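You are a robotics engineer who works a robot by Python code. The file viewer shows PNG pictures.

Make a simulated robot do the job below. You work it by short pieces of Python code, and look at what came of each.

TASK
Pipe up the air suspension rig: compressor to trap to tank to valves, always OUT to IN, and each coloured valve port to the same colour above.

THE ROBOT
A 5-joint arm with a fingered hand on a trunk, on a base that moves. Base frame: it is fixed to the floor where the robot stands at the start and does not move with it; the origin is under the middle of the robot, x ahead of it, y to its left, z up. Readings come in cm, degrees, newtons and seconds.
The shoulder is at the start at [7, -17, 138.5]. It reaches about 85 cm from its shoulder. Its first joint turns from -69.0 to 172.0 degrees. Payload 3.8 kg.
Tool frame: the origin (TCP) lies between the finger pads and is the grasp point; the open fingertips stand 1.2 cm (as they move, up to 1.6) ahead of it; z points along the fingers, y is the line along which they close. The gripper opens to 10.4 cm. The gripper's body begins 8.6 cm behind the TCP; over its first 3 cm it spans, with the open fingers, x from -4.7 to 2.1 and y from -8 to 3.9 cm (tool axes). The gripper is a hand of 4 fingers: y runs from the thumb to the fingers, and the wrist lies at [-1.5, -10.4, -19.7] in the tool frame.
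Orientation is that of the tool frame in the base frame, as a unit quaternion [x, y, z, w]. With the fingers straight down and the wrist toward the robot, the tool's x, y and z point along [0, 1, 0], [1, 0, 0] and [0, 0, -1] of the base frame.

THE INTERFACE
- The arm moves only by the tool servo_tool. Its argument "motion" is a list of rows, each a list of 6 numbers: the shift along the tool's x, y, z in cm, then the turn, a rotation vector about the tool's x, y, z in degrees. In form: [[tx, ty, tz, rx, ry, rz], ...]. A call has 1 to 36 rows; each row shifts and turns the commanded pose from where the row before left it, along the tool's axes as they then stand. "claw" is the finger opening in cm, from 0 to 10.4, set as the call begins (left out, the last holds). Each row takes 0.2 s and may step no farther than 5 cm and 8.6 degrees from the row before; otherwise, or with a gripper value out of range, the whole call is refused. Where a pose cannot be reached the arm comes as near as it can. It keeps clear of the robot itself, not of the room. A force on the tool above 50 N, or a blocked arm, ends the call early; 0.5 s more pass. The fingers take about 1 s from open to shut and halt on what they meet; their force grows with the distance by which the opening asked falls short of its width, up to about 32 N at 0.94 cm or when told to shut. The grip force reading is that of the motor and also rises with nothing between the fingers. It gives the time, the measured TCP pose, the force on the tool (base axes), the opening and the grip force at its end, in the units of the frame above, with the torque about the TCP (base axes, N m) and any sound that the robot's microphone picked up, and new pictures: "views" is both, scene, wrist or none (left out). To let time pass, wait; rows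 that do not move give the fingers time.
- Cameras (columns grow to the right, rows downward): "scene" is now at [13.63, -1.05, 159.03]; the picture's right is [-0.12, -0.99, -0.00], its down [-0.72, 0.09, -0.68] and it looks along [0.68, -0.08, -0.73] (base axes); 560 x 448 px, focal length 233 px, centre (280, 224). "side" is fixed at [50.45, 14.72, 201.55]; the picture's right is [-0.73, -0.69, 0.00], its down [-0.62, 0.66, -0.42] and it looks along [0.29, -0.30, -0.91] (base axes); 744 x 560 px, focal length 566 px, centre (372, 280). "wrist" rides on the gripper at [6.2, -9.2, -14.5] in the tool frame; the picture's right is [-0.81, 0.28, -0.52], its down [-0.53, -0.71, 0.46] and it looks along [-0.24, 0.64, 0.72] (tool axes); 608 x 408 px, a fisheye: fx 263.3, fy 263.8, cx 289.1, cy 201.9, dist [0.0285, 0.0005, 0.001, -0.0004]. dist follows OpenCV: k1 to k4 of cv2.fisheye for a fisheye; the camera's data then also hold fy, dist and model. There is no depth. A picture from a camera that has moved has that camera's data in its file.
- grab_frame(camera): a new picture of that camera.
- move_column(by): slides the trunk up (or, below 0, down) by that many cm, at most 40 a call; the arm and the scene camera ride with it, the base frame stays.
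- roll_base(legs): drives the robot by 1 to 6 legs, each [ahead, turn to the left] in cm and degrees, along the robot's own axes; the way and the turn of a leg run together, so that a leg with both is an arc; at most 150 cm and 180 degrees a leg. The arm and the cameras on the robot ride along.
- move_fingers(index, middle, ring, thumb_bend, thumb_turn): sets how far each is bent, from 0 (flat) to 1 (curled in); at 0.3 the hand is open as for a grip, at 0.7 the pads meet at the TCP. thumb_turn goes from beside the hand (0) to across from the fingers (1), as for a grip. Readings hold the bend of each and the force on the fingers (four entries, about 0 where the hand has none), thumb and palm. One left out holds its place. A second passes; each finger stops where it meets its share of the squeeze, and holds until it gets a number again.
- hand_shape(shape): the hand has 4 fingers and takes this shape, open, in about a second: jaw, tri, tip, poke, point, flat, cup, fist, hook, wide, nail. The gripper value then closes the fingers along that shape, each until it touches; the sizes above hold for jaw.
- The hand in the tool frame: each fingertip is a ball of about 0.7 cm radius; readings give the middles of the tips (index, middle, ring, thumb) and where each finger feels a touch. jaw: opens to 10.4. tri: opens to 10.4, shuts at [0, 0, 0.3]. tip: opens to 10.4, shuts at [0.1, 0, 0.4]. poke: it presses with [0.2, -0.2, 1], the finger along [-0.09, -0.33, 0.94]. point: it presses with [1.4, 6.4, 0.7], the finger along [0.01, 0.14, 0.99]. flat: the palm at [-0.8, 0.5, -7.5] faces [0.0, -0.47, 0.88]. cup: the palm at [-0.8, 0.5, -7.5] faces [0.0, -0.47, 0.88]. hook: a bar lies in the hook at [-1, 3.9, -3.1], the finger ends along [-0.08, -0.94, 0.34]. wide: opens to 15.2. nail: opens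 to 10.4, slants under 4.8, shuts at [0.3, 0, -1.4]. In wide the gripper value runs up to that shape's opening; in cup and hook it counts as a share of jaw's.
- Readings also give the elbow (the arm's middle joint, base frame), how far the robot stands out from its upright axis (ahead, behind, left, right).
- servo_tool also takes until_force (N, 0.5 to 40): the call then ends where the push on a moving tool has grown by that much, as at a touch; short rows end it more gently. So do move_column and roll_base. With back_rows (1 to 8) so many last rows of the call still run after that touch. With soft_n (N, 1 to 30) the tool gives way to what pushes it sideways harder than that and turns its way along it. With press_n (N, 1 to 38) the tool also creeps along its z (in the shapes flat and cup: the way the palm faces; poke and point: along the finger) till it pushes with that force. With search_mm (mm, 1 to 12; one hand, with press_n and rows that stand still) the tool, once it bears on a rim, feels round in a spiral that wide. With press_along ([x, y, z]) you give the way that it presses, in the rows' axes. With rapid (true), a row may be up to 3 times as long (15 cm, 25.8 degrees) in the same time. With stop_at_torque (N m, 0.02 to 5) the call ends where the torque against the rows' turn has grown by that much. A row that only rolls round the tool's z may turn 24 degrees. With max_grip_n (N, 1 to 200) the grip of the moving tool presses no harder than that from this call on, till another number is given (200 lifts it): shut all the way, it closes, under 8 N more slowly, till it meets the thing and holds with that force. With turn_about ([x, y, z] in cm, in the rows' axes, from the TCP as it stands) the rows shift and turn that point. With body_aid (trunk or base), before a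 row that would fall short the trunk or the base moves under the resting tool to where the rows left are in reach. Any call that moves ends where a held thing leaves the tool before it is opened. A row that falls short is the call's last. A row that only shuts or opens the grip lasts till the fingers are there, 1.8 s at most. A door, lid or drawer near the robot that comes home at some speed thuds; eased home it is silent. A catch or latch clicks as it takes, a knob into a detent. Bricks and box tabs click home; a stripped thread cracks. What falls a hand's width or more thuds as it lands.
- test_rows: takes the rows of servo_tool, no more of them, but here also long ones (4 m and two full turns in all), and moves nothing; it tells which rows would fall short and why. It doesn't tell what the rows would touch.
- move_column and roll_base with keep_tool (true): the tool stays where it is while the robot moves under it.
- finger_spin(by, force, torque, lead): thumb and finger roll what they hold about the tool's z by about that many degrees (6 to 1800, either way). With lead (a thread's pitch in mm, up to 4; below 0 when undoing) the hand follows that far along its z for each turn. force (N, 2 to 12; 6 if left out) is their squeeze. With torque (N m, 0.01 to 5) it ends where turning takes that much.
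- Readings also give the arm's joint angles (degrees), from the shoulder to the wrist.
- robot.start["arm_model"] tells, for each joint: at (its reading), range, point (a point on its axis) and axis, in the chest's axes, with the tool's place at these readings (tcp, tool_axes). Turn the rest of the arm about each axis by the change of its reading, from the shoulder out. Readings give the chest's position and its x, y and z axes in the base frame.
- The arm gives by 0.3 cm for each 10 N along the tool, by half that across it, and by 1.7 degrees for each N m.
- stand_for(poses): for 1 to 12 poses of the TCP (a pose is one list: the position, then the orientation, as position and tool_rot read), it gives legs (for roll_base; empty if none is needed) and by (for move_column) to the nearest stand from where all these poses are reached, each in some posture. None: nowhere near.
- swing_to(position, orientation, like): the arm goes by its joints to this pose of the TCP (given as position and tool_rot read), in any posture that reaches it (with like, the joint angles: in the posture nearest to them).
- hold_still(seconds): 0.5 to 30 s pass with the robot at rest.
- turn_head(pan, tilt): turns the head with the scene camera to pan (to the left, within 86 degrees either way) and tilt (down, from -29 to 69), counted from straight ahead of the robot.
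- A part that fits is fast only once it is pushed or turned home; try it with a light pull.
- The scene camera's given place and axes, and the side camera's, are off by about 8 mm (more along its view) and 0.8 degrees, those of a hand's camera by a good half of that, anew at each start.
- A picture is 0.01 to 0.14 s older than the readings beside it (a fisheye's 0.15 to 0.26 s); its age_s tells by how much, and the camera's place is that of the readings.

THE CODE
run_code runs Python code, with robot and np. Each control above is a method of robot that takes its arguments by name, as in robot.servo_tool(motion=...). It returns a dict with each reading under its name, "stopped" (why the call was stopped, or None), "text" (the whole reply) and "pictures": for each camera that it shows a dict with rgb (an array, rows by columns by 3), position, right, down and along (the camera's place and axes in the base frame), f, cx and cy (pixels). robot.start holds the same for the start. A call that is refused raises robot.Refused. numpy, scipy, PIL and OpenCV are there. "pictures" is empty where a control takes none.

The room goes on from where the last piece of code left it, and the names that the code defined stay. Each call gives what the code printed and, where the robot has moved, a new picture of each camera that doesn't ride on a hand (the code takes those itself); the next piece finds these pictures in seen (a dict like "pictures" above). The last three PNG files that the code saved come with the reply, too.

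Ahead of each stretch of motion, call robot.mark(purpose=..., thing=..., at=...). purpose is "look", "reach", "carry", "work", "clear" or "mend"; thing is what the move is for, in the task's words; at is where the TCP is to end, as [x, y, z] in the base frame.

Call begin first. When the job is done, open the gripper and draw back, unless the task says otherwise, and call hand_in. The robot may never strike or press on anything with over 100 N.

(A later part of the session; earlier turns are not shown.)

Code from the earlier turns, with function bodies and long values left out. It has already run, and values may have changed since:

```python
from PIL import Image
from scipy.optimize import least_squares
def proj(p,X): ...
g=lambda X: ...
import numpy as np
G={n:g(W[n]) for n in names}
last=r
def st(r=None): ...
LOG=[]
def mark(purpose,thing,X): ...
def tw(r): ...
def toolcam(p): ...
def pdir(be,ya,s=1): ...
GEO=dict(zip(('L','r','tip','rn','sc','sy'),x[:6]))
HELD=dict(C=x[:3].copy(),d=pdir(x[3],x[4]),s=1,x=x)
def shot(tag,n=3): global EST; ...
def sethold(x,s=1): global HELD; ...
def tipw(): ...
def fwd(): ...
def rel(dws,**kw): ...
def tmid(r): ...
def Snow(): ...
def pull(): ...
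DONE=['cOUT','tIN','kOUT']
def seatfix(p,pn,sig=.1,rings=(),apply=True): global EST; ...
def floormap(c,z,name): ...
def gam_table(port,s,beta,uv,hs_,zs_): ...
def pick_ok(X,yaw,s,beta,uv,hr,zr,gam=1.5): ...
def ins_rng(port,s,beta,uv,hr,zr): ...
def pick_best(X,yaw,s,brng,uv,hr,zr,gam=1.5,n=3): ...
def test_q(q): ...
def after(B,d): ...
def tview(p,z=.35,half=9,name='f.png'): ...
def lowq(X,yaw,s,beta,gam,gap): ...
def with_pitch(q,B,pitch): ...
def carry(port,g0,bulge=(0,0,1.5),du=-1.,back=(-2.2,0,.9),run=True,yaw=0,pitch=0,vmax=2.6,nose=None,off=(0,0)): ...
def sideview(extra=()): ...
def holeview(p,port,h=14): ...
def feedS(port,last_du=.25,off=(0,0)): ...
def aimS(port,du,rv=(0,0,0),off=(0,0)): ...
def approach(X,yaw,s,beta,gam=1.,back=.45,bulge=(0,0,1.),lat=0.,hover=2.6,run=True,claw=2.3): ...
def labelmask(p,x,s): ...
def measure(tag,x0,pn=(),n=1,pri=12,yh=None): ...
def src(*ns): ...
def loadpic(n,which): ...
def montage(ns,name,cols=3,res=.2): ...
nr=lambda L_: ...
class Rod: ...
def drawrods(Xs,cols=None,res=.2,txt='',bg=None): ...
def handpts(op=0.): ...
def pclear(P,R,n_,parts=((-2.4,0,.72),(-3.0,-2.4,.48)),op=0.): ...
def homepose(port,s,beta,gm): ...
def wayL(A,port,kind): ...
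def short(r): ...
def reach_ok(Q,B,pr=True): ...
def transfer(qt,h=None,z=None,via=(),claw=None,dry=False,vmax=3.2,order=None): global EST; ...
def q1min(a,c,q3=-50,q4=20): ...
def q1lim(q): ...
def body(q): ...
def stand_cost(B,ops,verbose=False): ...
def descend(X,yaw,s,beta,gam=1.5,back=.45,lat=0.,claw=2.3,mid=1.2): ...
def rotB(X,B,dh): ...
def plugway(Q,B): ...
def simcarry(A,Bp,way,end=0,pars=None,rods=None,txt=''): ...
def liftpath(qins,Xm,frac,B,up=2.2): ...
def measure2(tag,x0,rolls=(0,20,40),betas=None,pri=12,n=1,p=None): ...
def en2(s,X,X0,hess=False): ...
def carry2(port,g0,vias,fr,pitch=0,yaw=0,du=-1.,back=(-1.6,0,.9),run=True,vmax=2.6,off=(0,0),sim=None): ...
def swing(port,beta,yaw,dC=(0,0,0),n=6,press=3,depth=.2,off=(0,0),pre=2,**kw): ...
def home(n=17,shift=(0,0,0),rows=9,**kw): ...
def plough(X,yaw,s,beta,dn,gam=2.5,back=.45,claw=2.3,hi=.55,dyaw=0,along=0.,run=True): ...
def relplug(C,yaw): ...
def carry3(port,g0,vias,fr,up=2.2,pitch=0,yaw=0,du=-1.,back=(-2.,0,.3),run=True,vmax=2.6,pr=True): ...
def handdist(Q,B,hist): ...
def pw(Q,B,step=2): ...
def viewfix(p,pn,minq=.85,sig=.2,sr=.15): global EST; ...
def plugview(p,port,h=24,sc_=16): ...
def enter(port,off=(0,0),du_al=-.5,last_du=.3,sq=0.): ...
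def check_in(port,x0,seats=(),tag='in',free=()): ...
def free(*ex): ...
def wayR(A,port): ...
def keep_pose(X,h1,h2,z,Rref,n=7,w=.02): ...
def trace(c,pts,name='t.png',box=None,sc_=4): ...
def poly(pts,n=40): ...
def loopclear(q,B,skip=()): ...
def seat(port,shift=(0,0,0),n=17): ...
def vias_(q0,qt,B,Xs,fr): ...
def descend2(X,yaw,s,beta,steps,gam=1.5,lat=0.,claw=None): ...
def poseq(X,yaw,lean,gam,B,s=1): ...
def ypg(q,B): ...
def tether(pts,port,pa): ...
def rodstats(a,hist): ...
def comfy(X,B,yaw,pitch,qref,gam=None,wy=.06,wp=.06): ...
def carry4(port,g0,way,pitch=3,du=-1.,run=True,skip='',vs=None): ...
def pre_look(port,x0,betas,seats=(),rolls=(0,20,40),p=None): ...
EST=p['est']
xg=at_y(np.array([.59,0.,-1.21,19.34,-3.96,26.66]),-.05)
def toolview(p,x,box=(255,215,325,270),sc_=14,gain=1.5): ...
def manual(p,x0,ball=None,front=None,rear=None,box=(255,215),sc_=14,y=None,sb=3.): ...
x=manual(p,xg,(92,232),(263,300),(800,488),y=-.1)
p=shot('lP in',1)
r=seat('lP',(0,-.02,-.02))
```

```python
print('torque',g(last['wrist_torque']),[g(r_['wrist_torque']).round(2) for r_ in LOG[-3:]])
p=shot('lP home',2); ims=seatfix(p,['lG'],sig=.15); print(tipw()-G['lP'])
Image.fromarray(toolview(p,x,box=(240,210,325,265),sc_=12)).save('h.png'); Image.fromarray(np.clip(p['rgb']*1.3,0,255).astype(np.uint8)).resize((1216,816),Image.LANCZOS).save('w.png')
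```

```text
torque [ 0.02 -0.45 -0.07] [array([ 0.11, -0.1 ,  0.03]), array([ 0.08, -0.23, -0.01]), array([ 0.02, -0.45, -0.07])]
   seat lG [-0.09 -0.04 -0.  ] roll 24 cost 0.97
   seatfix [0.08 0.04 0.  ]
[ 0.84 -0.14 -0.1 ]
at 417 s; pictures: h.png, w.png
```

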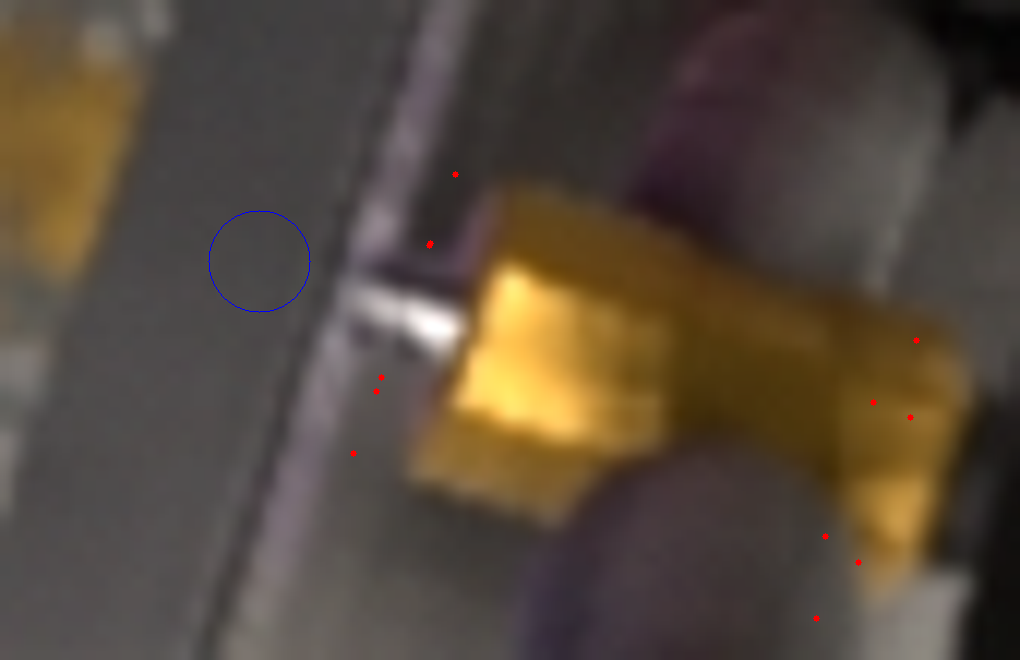

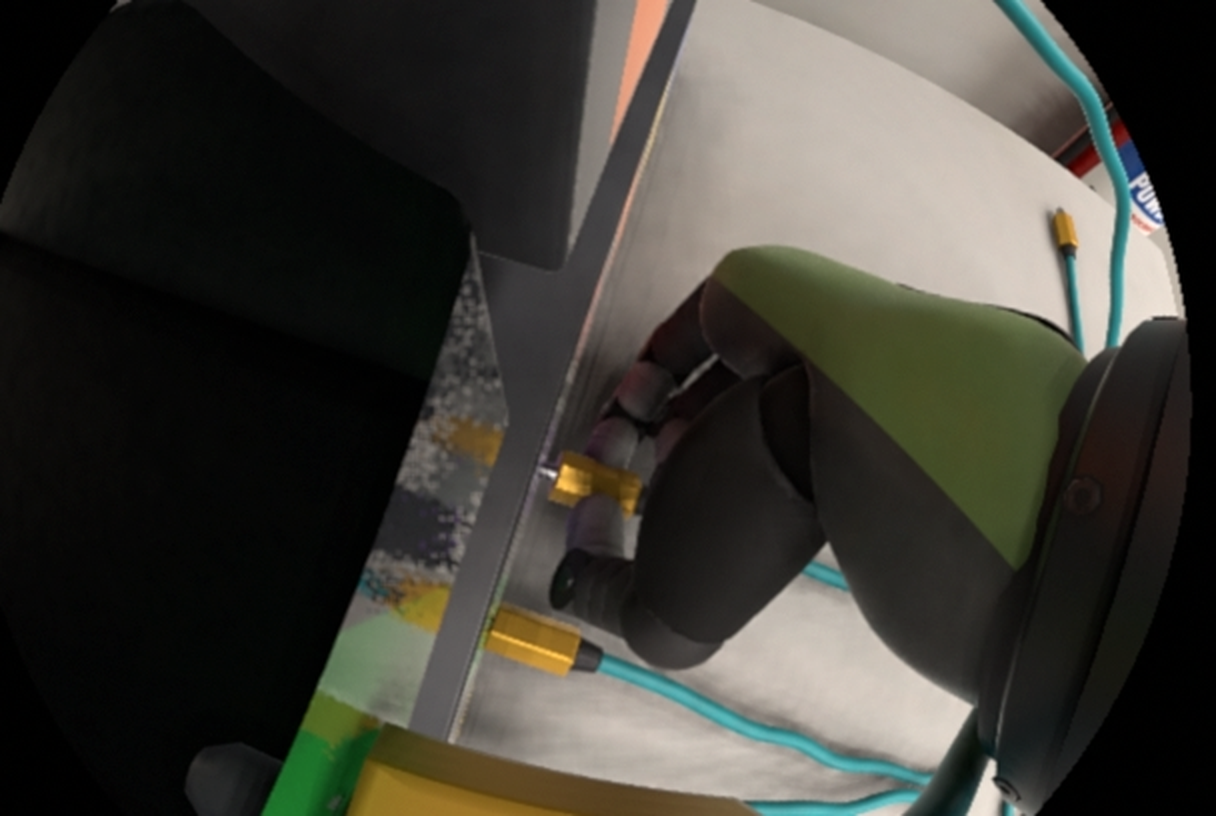

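```python
import inspect
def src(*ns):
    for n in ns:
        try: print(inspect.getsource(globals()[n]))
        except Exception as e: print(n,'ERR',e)
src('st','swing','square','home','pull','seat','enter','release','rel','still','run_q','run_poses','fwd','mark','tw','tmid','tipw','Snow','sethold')
print(st())
```

```text
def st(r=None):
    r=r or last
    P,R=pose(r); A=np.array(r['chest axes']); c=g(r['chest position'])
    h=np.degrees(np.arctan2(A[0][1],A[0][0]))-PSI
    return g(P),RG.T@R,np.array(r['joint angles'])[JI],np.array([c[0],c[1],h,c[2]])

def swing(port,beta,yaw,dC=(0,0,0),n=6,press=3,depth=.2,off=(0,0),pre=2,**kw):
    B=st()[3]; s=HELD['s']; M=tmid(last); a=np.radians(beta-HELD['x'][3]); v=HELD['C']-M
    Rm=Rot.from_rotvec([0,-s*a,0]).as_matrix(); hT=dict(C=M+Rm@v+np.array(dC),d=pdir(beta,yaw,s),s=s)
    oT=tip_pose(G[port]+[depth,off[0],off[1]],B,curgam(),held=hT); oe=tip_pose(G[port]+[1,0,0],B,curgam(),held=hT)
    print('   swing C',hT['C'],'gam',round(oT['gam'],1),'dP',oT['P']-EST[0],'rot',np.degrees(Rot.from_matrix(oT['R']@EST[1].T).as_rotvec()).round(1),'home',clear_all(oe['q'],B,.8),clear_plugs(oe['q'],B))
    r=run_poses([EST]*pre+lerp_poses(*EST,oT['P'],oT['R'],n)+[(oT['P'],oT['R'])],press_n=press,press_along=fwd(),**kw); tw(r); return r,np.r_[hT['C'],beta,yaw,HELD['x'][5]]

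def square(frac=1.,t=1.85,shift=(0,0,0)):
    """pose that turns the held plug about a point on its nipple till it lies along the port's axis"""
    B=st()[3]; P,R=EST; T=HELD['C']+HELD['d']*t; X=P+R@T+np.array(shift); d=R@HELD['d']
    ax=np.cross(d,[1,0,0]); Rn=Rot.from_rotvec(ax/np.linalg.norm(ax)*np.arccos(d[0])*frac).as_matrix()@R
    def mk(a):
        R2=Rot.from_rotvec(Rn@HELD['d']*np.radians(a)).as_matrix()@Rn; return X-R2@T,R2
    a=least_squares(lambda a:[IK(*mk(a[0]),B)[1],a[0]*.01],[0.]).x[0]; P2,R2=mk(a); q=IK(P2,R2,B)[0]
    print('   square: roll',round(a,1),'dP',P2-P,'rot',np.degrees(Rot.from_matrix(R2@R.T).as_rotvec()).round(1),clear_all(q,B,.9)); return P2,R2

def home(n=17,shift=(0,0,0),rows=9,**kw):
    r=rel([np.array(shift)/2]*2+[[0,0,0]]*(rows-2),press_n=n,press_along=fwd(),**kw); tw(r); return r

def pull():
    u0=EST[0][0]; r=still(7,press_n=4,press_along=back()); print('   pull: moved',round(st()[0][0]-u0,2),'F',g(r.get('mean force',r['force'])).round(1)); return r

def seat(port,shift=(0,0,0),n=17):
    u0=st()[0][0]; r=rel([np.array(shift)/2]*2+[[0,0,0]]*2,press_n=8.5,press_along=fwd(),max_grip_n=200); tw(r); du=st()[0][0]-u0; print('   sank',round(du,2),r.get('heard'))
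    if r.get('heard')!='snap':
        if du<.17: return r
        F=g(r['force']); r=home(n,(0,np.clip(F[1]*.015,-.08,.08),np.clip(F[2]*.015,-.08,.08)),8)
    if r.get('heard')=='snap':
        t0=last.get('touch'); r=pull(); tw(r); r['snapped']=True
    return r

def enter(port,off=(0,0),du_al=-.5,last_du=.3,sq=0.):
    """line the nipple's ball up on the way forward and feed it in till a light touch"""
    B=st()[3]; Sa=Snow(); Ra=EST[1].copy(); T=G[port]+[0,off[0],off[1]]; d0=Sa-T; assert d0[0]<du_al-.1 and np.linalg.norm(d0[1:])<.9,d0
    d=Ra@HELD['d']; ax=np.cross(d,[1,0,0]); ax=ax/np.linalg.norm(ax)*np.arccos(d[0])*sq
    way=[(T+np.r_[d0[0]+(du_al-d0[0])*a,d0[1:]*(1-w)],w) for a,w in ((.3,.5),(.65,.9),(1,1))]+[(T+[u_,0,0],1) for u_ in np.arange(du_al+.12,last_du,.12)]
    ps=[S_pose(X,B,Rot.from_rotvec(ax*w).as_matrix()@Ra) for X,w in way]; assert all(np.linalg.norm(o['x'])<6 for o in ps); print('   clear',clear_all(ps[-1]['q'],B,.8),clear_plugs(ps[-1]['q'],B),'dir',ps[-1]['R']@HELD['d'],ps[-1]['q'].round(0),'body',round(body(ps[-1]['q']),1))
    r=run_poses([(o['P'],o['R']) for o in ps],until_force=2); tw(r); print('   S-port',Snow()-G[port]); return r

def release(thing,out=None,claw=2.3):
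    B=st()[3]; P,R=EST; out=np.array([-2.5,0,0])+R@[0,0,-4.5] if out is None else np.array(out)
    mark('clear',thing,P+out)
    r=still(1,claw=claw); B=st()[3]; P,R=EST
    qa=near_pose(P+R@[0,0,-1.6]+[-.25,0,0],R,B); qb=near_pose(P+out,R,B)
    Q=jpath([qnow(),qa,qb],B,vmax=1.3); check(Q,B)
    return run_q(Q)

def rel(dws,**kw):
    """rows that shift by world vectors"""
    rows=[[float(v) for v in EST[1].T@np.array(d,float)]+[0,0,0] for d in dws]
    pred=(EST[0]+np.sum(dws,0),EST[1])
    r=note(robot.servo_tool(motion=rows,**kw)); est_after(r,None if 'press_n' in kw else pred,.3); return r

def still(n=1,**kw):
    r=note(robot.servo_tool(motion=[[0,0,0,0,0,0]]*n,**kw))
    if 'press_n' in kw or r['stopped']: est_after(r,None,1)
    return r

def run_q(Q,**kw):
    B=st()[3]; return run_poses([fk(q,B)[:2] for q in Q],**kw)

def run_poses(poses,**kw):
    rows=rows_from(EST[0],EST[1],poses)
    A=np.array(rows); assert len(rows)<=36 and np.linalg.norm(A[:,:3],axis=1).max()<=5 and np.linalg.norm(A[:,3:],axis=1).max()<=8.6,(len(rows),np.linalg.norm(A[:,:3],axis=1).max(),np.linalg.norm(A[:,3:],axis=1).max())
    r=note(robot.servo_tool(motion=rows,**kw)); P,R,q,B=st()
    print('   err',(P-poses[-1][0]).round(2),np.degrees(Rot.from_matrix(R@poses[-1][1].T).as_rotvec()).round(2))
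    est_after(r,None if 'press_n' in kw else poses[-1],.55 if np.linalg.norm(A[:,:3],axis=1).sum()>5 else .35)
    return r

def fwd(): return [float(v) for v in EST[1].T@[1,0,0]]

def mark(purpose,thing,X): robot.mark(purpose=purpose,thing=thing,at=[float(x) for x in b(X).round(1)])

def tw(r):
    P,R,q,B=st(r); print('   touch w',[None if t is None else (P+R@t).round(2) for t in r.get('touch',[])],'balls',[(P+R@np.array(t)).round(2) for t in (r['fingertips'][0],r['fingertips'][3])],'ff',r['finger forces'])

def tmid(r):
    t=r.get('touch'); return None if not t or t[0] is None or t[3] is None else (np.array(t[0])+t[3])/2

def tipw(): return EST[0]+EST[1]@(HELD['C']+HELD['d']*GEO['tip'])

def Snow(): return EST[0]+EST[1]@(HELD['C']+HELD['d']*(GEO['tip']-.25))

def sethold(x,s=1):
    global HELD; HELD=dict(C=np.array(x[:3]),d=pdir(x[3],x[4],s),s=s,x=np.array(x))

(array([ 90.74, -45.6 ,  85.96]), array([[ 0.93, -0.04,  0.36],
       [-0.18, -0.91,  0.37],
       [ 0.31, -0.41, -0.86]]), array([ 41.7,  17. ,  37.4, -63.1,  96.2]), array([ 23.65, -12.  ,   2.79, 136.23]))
at 417 s; pictures: none, as the robot has not moved
```

```python
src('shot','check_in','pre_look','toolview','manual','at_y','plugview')
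p=shot('lPx',3)
from PIL import Image
im=toolview(p,x) if True else None
Image.fromarray(p['rgb']).resize((1216,816),Image.LANCZOS).save('w.png')
Image.fromarray(im).save('t.png')
```

```text
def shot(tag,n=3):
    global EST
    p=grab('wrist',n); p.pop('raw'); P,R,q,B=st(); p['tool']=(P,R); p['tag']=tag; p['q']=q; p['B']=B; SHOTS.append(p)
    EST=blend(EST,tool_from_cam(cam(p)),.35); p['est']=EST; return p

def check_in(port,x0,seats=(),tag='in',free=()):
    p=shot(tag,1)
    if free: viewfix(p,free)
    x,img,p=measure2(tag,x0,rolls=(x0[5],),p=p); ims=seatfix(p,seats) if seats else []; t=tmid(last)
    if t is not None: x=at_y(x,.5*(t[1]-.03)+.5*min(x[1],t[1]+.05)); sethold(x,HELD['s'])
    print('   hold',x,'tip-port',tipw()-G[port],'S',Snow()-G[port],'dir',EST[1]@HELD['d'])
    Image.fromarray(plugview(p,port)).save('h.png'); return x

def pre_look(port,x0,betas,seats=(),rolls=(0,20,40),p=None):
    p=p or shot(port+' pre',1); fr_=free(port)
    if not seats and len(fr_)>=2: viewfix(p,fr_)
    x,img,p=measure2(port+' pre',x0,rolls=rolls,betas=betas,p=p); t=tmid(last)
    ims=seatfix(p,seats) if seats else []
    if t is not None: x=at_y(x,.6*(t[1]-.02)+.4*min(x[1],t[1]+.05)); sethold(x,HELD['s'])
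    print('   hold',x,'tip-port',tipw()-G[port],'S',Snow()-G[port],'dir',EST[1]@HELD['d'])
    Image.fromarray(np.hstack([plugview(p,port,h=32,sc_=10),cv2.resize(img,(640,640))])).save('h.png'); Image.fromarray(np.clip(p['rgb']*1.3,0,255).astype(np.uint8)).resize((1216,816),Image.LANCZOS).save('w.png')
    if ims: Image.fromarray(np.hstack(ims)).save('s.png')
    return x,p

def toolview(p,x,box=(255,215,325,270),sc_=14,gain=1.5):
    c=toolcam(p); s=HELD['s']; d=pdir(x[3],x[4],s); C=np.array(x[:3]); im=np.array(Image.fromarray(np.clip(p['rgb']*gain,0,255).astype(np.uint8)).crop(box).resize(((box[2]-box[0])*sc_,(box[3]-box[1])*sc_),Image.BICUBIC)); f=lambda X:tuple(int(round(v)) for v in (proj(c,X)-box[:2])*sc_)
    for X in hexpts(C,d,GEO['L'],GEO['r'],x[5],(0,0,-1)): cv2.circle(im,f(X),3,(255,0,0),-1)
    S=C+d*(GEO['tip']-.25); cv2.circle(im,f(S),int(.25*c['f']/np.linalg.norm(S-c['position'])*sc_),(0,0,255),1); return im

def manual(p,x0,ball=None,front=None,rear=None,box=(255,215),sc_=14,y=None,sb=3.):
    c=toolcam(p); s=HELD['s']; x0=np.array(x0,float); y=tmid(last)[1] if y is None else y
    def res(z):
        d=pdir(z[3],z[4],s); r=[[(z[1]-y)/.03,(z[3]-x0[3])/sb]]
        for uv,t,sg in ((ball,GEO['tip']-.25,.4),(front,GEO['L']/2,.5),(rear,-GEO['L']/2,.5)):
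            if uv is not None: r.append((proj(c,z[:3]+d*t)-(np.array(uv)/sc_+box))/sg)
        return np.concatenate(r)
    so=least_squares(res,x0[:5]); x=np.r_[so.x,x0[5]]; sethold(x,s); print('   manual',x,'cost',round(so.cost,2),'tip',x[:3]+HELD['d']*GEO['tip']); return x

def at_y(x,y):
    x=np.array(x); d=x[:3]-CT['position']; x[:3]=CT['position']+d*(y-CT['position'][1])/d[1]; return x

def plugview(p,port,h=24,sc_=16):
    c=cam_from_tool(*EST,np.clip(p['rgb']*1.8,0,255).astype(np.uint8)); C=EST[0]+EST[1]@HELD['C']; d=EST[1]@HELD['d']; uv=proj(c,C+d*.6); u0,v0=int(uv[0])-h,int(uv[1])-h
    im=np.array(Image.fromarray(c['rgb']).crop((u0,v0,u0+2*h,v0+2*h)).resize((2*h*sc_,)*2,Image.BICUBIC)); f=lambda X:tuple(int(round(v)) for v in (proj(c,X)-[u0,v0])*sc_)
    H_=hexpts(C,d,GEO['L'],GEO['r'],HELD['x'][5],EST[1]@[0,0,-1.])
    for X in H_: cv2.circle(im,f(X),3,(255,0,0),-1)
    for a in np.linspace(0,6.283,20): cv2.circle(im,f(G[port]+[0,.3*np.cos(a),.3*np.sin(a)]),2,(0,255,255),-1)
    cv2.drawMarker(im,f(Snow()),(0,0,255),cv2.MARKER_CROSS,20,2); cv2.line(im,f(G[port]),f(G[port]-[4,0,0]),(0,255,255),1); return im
at 417 s; pictures: w.png, t.png
```

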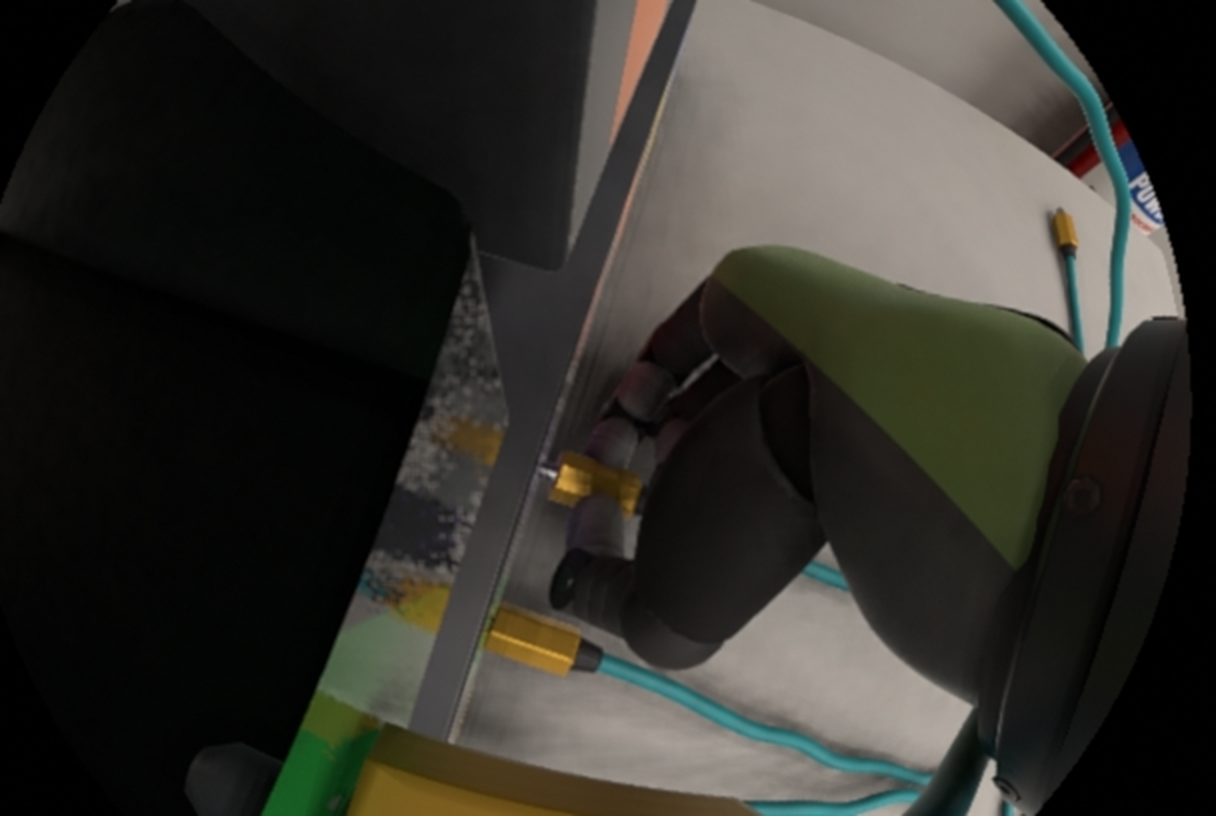

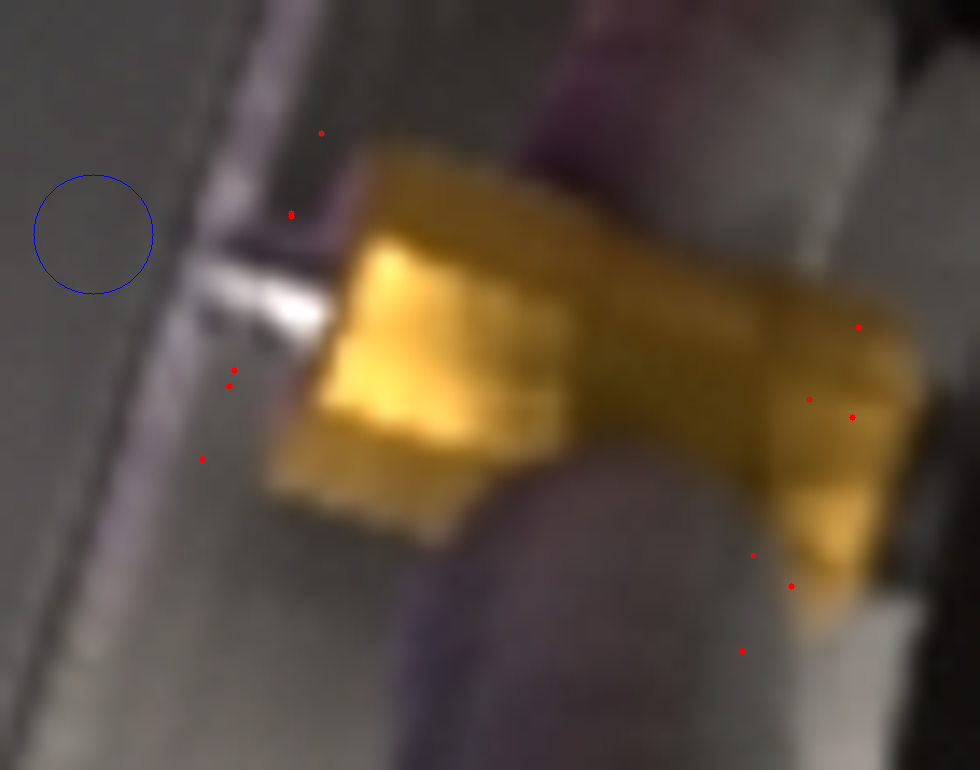

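```python
for i,r in enumerate(LOG):
    if r.get('heard')=='snap' or i>=len(LOG)-8:
        for j in ([i-2,i-1,i] if i<len(LOG)-8 else [i]):
            rr=LOG[j]; P,R,q,B=st(rr); t=tmid(rr)
            print(j,rr['time_s'],rr.get('heard'),'P',P.round(2),'F',g(rr['force']).round(1),'T',g(rr['wrist_torque']).round(2),'tm',None if t is None else (t.round(2),(P+R@t).round(2)),'w',rr['grip_width'],rr['grasp_force'])
        print()
print({k:G[k] for k in G})
```

```text
40 79.7 None P [89.96  1.96 86.54] F [-5.2 -1.   1.7] T [-0.03 -0.09 -0.02] tm (array([ 0.2 , -0.16, -0.9 ]), array([89.92,  1.65, 87.42])) w 0.59 31.8
41 81.4 None P [90.35  1.92 86.62] F [-10.5  -0.5   0.6] T [-0.02 -0.13  0.02] tm (array([ 0.23, -0.05, -1.08]), array([90.31,  1.42, 87.6 ])) w 0.58 32.1
42 83.3 snap P [90.72  1.84 86.64] F [-16.8  -0.1   3. ] T [-0.   -0.2  -0.13] tm (array([ 0.05, -0.08, -0.92]), array([90.54,  1.46, 87.46])) w 0.53 32.1

59 124.5 None P [91.07 -5.35 86.88] F [-8.9  1.1 -4.6] T [ 0.01 -0.02  0.01] tm (array([ 0.2 , -0.08, -1.08]), array([90.18, -5.11, 87.49])) w 0.65 31.9
60 126.2 None P [91.07 -5.47 87.12] F [-9.5 -1.8 -2. ] T [-0.   -0.05  0.02] tm (array([ 0.19, -0.04, -1.06]), array([90.26, -5.18, 87.77])) w 0.65 32.0
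61 127.2 snap P [91.43 -5.44 87.13] F [-9.9 -3.7 -2.3] T [ 0.04 -0.07  0.09] tm (array([ 0.23, -0.05, -1.1 ]), array([90.57, -5.16, 87.79])) w 0.65 32.2

76 160.1 None P [ 89.85 -24.1   86.74] F [-1.5 -0.9 -1.5] T [0.03 0.04 0.01] tm (array([ 0.5 , -0.47, -0.86]), array([ 90.09, -23.6 ,  87.69])) w 0.35 32.2
77 162.1 None P [ 90.64 -24.02  86.72] F [-9.3 -1.5 -1.4] T [ 0.02 -0.07  0.03] tm (array([ 0.3 , -0.46, -0.99]), array([ 90.66, -23.54,  87.74])) w 0.37 32.1
78 163.5 snap P [ 90.78 -24.04  86.73] F [-16.6   1.3  -3.8] T [-0.06 -0.16  0.12] tm (array([ 0.32, -0.49, -0.9 ]), array([ 90.85, -23.53,  87.68])) w 0.33 32.1

89 187.6 None P [89.8  -9.37 86.63] F [ 0.2  0.2 -1.9] T [-0.02  0.06  0.  ] tm (array([ 0.46, -0.29, -0.86]), array([89.99, -9.41, 87.63])) w 0.55 16.7
90 188.8 None P [90.08 -9.37 86.5 ] F [-2.9 -1.4 -2.5] T [ 0.04  0.02 -0.01] tm (array([ 0.5 , -0.18, -0.86]), array([90.32, -9.51, 87.48])) w 0.52 32.2
91 191.1 snap P [90.77 -9.35 86.44] F [-17.4   0.6   0.7] T [-0.04 -0.18 -0.03] tm (array([ 0.24, -0.11, -0.94]), array([90.74, -9.57, 87.39])) w 0.46 32.1

112 239.5 None P [ 90.8  -16.66  86.81] F [-2.3 -2.3 -2.3] T [ 0.04 -0.03  0.03] tm (array([ 0.06, -0.22, -1.2 ]), array([ 89.91, -16.39,  87.61])) w 0.52 15.8
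113 240.3 None P [ 90.84 -16.69  86.78] F [-4.4 -2.  -1.2] T [-0.   -0.01  0.04] tm (array([ 0.08, -0.19, -1.03]), array([ 90.05, -16.47,  87.44])) w 0.47 32.4
114 242.3 snap P [ 91.53 -16.72  86.74] F [-16.1  -3.2  -0.3] T [-0.01 -0.1   0.06] tm (array([ 0.05, -0.1 , -1.04]), array([ 90.77, -16.41,  87.39])) w 0.51 32.1

130 271.2 None P [ 91.42 -37.13  86.8 ] F [-5.4 -1.5 -4.1] T [-0.01 -0.09  0.2 ] tm (array([ 0.34, -0.06, -1.3 ]), array([ 90.41, -36.65,  87.56])) w 0.71 31.9
131 273.3 None P [ 91.46 -37.23  86.98] F [-2.5  0.2 -7.5] T [-0.03  0.02  0.04] tm (array([ 0.36, -0.03, -1.25]), array([ 90.42, -36.85,  87.66])) w 0.65 32.3
132 274.1 snap P [ 91.57 -37.21  86.95] F [-10.4  -0.6  -6. ] T [ 0.02 -0.08  0.11] tm (array([ 0.41, -0.02, -1.27]), array([ 90.49, -36.84,  87.63])) w 0.69 32.3

149 315.9 None P [ 90.36 -41.34  86.6 ] F [-2.7 -1.1 -2.8] T [ 0.04  0.02 -0.02] tm (array([ 0.37, -0.14, -1.05]), array([ 90.29, -41.57,  87.69])) w 0.85 11.9
150 316.9 None P [ 90.39 -41.38  86.63] F [-4.6 -1.3 -3.4] T [ 0.05  0.05 -0.05] tm (array([ 0.48, -0.09, -0.82]), array([ 90.51, -41.58,  87.55])) w 0.71 32.5
151 319.1 snap P [ 91.08 -41.27  86.64] F [-16.6   0.6  -0.5] T [-0.   -0.11 -0.05] tm (array([ 0.3 , -0.16, -0.84]), array([ 91.04, -41.4 ,  87.54])) w 0.63 31.5

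161 347.0 None P [ 90.32 -42.6   99.39] F [ 0.5 -1.1  0.2] T [-0.01  0.   -0.02] tm (array([ 0.13, -0.12, -1.1 ]), array([ 89.54, -42.14, 100.04])) w 0.72 14.5
162 348.3 None P [ 90.61 -42.45  99.21] F [-3.1 -1.4  0.5] T [-0.01 -0.04  0.05] tm (array([ 0.03, -0.09, -0.92]), array([ 90.02, -42.03,  99.78])) w 0.66 31.8
163 350.4 snap P [ 91.3  -42.36  99.31] F [-14.7  -0.8   2.5] T [-0.02 -0.08  0.1 ] tm (array([ 0.14, -0.12, -1.04]), array([ 90.56, -41.95,  99.92])) w 0.65 31.8

174 375.9 None P [ 90.98 -57.46  99.57] F [-3.6 -0.2 -2.2] T [-0.01  0.03  0.  ] tm (array([ 0.12, -0.03, -1.  ]), array([ 90.22, -56.89,  99.92])) w 0.67 32.1
175 376.9 None P [ 91.2  -57.46  99.44] F [-5.9  1.1 -1.6] T [-0.01 -0.01  0.02] tm (array([ 0.16, -0.06, -1.01]), array([ 90.41, -56.93,  99.81])) w 0.67 31.9
176 378.7 snap P [ 91.74 -57.44  99.47] F [-17.    2.2  -0.1] T [-0.02 -0.05  0.15] tm (array([ 0.16, -0.17, -0.99]), array([ 90.95, -56.98,  99.92])) w 0.69 32.0

184 397.1 None P [ 56.57 -23.8   84.46] F [ 0.3 -0.5  4.1] T [ 0.01 -0.05  0.02] tm (array([-0.22,  0.01, -0.79]), array([ 56.85, -24.25,  85.08])) w 2.24 0.0

185 398.6 None P [ 56.56 -23.84  84.44] F [-0.5 -0.6  0.2] T [ 0.05 -0.02  0.04] tm (array([ 0.32,  0.01, -1.43]), array([ 56.75, -24.09,  85.87])) w 0.83 14.5

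186 402.1 None P [ 64.63 -19.92  92.55] F [ 0.1  1.  -0.2] T [0.04 0.02 0.  ] tm (array([ 0.34, -0.03, -1.5 ]), array([ 64.82, -20.02,  94.07])) w 0.83 15.1

187 404.3 None P [ 53.02 -41.75  92.49] F [ 0.5  0.5 -0.1] T [0.03 0.01 0.07] tm (array([ 0.31, -0.08, -1.52]), array([ 53.07, -41.94,  94.03])) w 0.82 14.7

188 411.7 None P [ 89.04 -45.38  86.1 ] F [-0.5 -0.3  0.8] T [0.05 0.03 0.01] tm (array([ 0.4 , -0.13, -1.45]), array([ 88.87, -45.85,  87.53])) w 0.79 14.6

189 414.0 None P [ 90.11 -45.5   86.08] F [-2.8 -1.3 -1.4] T [ 0.11 -0.1   0.03] tm (array([ 0.42, -0.06, -1.52]), array([ 89.96, -46.07,  87.54])) w 0.81 31.4

190 415.3 None P [ 90.52 -45.53  86.09] F [-6.2 -1.  -0.2] T [ 0.08 -0.23 -0.01] tm (array([ 0.34, -0.09, -1.54]), array([ 90.29, -46.07,  87.55])) w 0.81 32.1

191 417.1 None P [ 90.74 -45.6   85.96] F [-17.6   0.5   1.3] T [ 0.02 -0.45 -0.07] tm (array([ 0.22, -0.05, -1.59]), array([ 90.37, -46.18,  87.41])) w 0.77 32.6

{'L1': array([ 79.31, -11.23,  85.7 ]), 'R1': array([ 83.35, -64.7 ,  85.7 ]), 'L2': array([ 74.91, -10.55,  85.7 ]), 'R2': array([ 75.14, -64.21,  85.7 ]), 'L3': array([ 71.55, -19.2 ,  85.7 ]), 'R3': array([ 71.43, -72.76,  85.7 ]), 'L4': array([68.49,  2.31, 85.72]), 'R4': array([ 68.82, -51.45,  85.7 ]), 'L5': array([ 64.85, -15.82,  85.7 ]), 'R5': array([ 66.17, -69.35,  85.7 ]), 'L6': array([61.83, -0.25, 85.7 ]), 'R6': array([ 61.92, -53.91,  85.7 ]), 'L7': array([ 57.74, -10.48,  85.7 ]), 'R7': array([ 57.57, -64.08,  85.7 ]), 'L8': array([ 54.59, -18.37,  85.7 ]), 'R8': array([ 54.4 , -71.94,  85.7 ]), 'L9': array([51.16, -5.85, 85.7 ]), 'R9': array([ 51.7 , -59.45,  85.7 ]), 'cOUT': array([92.07,  1.6 , 87.59]), 'tIN': array([92.11, -5.26, 87.59]), 'tOUT': array([92.13, -9.46, 87.61]), 'kIN': array([ 92.16, -16.29,  87.6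 ]), 'kOUT': array([ 92.2 , -23.47,  87.6 ]), 'vIN': array([ 92.28, -36.85,  87.61]), 'lG': array([ 92.28, -41.43,  87.6 ]), 'lP': array([ 92.28, -46.01,  87.6 ]), 'lR': array([ 92.31, -50.6 ,  87.59]), 'lO': array([ 92.35, -55.18,  87.59]), 'lY': array([ 92.38, -59.75,  87.59]), 'lB': array([ 92.43, -64.31,  87.61]), 'uR': array([ 92.25, -34.65,  99.98]), 'uG': array([ 92.29, -42.02,  99.99]), 'uO': array([ 92.32, -49.39,  99.99]), 'uP': array([ 92.38, -56.75, 100.  ]), 'uB': array([ 92.45, -64.05, 100.  ]), 'uY': array([ 92.44, -71.46,  99.99])}
at 417 s; pictures: none, as the robot has not moved
```

```python
mark('work','plug into the purple valve port',EST[0]+[.5,0,.2])
r=rel([[0,0.02,.11]]*2+[[0,0,0]]*2,press_n=8.5,press_along=fwd(),max_grip_n=200); tw(r); print(g(r['wrist_torque']))
if r.get('heard')!='snap':
    r=home(19,(0,0,0.05),8); print(g(r['wrist_torque']))
p=shot('lPy',2); im=toolview(p,x); Image.fromarray(im).save('t.png')
```

```text
t=418.1 stop=None P=[ 90.63 -45.53  86.07] q=[ 40.6  17.1  39.9 -64.8  96.4] B=[ 23.82 -12.08   2.82 136.36] F=[-8.6 -1.2 -2. ] w=0.74 gf=32.0 {'mean force': [-8.49, -3.57, -1.96], 'touch': [[0.42, 0.63, -1.43], None, None, [0.33, -0.7, -1.54]], "joints allow a turn about the tool's z of": [10.0, -10.0]}
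   touch w [array([ 90.48, -46.71,  87.17]), None, None, array([ 90.42, -45.53,  87.78])] balls [array([ 90.4 , -46.95,  87.09]), array([ 90.25, -45.15,  87.93])] ff [29.5, 0.1, 0.0, 0.0, 28.4, 0.1]
[ 0.14 -0.22  0.05]
t=420.1 stop=None P=[ 91.19 -45.56  86.16] q=[ 43.5  16.9  34.6 -62.3  95.5] B=[ 23.69 -12.02   2.8  136.24] F=[-15.9   2.    0.4] w=0.73 gf=31.2 {'mean force': [-14.98, -2.82, -1.1], 'touch': [[0.45, 0.61, -1.33], None, None, [0.14, -0.76, -1.55]], "joints allow a turn about the tool's z of": [0.0, -10.0], 'heard': 'snap'}
   touch w [array([ 91.11, -46.7 ,  87.18]), None, None, array([ 90.8 , -45.48,  87.85])] balls [array([ 90.96, -46.98,  87.17]), array([ 90.69, -45.12,  88.01])] ff [29.6, 0.1, 0.1, 0.0, 30.5, 0.0]
[ 0.09 -0.29 -0.08]
at 420 s; pictures: scene, side, t.png
```

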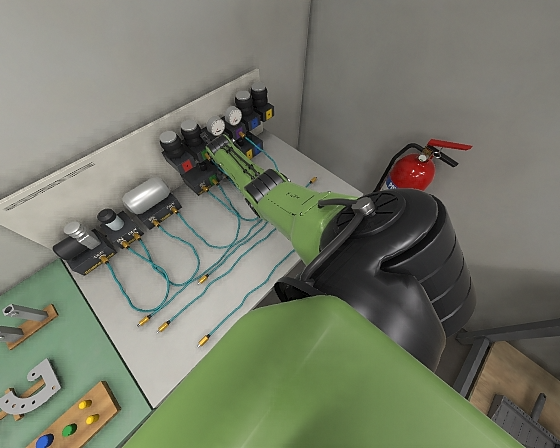

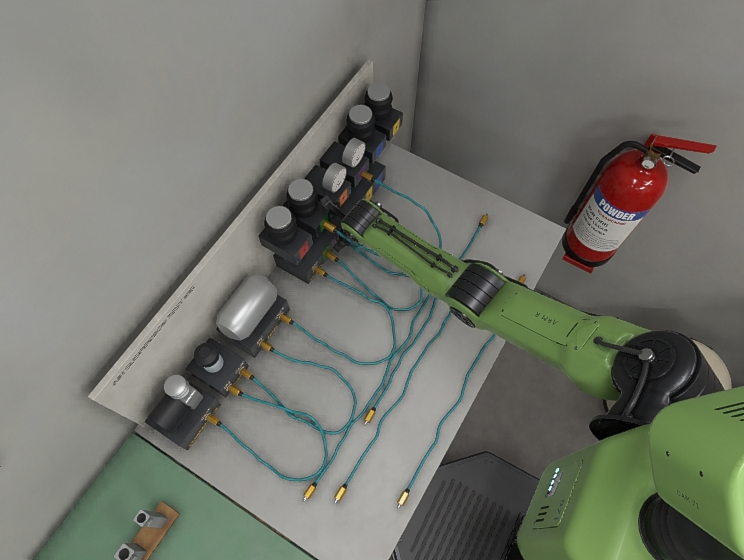

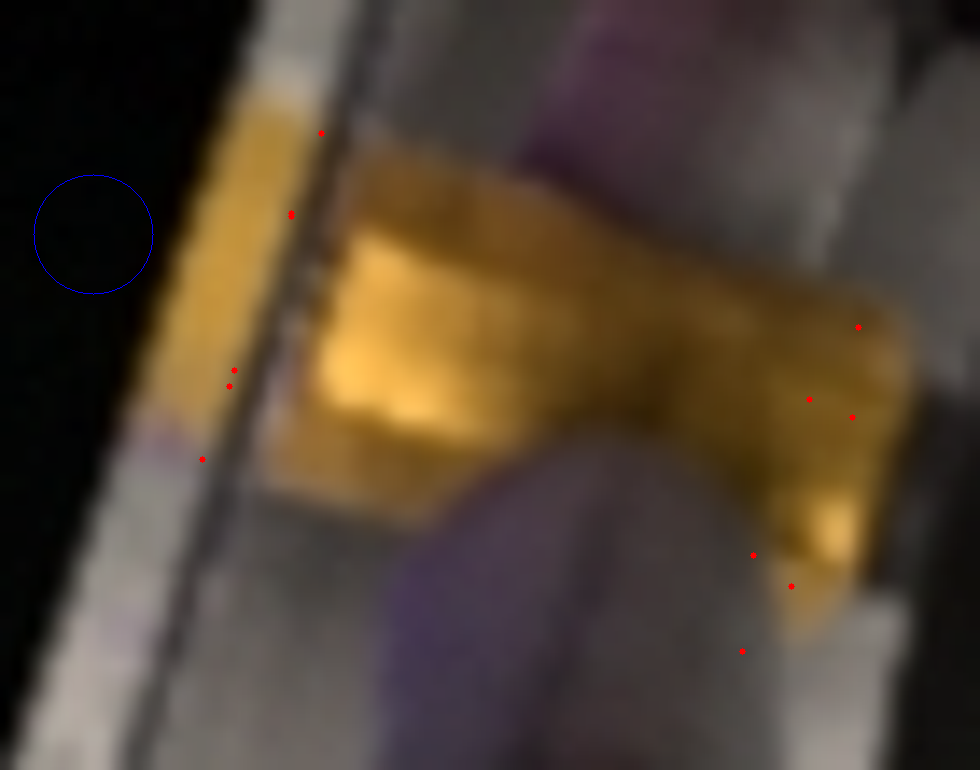

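```python
r=pull(); tw(r)
DONE.append('lP')
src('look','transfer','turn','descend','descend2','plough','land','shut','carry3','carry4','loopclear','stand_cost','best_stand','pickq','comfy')
```

```text
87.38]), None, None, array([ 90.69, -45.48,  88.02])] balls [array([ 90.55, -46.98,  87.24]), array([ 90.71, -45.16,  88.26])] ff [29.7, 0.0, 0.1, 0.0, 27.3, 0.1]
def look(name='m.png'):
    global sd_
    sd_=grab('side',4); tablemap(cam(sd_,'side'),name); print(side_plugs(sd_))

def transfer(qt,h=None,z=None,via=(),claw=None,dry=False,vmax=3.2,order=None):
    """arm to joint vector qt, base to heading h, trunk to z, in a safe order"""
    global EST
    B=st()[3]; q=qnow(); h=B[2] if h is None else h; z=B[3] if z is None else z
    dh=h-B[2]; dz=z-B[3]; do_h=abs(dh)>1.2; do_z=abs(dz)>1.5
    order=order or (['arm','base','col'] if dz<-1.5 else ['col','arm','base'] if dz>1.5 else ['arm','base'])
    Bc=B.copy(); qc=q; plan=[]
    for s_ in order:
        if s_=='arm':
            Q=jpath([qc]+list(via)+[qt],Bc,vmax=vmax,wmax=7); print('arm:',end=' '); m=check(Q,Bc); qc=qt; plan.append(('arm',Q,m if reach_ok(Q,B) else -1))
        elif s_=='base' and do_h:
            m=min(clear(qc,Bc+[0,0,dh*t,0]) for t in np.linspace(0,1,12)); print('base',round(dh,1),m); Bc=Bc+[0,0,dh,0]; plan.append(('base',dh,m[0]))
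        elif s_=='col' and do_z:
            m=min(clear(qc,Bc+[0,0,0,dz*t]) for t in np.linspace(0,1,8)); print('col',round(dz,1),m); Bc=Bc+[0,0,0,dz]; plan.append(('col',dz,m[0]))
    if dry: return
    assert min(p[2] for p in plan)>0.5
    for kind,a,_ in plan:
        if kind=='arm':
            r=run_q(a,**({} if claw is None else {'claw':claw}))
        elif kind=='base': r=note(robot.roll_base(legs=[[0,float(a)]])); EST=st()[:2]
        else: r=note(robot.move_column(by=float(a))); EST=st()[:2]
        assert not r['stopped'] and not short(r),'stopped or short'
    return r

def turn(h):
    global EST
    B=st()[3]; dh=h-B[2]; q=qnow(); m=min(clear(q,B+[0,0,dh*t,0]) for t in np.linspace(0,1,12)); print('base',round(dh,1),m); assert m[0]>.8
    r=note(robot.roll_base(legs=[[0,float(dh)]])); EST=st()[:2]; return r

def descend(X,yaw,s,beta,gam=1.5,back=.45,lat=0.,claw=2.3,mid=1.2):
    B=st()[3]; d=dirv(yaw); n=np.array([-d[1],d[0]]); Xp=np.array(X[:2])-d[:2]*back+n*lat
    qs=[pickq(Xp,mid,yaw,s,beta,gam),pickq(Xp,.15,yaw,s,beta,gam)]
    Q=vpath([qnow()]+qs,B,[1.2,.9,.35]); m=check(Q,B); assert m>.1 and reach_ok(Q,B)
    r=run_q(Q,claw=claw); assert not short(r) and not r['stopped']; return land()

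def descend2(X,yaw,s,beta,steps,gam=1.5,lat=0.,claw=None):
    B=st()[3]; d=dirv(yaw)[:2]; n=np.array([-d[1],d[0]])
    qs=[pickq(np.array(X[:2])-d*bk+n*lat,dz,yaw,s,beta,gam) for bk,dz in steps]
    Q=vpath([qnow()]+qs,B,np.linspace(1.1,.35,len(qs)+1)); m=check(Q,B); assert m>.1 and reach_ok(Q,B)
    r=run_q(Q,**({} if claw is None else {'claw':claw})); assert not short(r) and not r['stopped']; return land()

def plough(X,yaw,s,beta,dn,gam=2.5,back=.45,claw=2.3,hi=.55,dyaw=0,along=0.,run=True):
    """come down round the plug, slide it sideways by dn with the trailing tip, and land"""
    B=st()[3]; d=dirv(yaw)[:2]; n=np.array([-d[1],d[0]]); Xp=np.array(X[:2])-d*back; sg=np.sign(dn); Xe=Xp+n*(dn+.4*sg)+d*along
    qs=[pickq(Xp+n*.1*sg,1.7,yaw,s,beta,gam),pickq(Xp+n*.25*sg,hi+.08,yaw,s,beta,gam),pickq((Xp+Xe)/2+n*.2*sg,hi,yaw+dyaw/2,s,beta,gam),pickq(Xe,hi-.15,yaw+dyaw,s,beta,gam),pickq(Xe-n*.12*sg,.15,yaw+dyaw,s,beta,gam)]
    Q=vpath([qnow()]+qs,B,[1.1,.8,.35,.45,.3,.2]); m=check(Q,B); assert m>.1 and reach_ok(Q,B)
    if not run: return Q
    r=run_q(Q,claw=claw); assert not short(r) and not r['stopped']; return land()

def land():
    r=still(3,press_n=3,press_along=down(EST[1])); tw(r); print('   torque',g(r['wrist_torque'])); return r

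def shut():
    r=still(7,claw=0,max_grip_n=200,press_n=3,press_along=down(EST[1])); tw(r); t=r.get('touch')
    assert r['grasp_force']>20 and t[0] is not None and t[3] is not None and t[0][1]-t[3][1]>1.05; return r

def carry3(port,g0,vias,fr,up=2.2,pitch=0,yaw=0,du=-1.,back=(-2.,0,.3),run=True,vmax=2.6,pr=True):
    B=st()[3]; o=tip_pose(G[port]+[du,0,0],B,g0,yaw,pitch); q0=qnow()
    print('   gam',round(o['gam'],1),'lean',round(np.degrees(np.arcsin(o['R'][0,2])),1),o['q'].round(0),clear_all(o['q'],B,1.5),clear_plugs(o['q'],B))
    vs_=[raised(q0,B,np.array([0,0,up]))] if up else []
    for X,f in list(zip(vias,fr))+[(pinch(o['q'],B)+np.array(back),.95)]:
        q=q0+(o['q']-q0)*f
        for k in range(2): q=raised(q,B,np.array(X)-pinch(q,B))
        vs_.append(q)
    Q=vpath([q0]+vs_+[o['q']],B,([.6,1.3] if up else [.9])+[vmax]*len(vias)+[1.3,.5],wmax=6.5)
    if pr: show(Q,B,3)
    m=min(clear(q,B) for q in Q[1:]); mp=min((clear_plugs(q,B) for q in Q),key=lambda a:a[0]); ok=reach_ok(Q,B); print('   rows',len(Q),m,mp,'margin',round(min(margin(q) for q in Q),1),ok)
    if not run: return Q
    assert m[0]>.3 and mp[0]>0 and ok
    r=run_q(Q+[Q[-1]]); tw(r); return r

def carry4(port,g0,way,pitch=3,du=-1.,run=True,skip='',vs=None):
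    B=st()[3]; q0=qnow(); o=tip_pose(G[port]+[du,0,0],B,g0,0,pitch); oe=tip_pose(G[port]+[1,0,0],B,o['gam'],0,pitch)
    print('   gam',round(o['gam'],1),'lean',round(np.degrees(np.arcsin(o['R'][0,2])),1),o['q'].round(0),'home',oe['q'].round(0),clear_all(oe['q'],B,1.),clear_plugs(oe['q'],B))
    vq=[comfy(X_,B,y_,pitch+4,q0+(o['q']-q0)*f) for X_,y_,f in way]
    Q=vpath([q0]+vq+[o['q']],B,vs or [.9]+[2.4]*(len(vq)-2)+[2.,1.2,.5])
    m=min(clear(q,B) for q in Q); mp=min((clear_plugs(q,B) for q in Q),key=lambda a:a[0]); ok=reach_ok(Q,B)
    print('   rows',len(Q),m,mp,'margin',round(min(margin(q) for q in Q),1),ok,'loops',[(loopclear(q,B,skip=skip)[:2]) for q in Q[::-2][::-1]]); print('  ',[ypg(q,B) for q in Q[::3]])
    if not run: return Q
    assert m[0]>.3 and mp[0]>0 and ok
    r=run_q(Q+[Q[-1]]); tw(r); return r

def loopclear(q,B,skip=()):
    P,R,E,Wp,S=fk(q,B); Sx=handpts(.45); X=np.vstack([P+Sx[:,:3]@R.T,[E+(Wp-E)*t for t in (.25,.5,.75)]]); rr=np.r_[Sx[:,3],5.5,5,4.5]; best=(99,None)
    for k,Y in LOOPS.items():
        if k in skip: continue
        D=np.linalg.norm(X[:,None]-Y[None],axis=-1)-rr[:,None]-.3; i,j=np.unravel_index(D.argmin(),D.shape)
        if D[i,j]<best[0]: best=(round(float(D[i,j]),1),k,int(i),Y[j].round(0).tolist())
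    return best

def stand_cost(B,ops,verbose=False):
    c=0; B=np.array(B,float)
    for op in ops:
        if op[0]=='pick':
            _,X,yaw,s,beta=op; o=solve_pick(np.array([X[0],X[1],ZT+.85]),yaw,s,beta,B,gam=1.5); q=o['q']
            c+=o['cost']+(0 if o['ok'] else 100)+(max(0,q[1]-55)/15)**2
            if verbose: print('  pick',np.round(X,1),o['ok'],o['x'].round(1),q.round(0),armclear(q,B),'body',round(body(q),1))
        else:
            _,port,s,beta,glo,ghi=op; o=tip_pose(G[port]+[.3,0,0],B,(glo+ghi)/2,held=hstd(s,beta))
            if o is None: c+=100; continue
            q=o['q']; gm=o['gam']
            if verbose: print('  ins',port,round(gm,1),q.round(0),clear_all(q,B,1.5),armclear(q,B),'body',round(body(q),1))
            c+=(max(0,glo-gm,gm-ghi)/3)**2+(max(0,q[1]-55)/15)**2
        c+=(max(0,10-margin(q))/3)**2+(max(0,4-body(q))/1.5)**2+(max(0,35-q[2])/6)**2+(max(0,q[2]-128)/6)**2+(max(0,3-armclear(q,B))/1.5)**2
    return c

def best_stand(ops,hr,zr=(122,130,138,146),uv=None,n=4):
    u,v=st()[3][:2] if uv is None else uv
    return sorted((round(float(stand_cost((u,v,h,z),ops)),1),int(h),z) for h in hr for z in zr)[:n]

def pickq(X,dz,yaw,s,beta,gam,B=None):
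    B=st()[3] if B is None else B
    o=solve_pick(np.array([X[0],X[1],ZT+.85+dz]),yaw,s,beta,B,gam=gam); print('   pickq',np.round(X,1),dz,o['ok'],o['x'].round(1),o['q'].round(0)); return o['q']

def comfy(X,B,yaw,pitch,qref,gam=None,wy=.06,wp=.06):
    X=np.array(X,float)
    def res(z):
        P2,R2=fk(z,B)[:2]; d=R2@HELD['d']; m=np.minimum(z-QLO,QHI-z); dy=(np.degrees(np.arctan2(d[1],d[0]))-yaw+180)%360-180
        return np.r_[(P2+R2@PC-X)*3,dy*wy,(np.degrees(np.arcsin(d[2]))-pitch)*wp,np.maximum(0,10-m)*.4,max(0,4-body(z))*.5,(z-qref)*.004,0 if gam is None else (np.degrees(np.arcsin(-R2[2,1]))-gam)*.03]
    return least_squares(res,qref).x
at 422 s; pictures: scene, side
```

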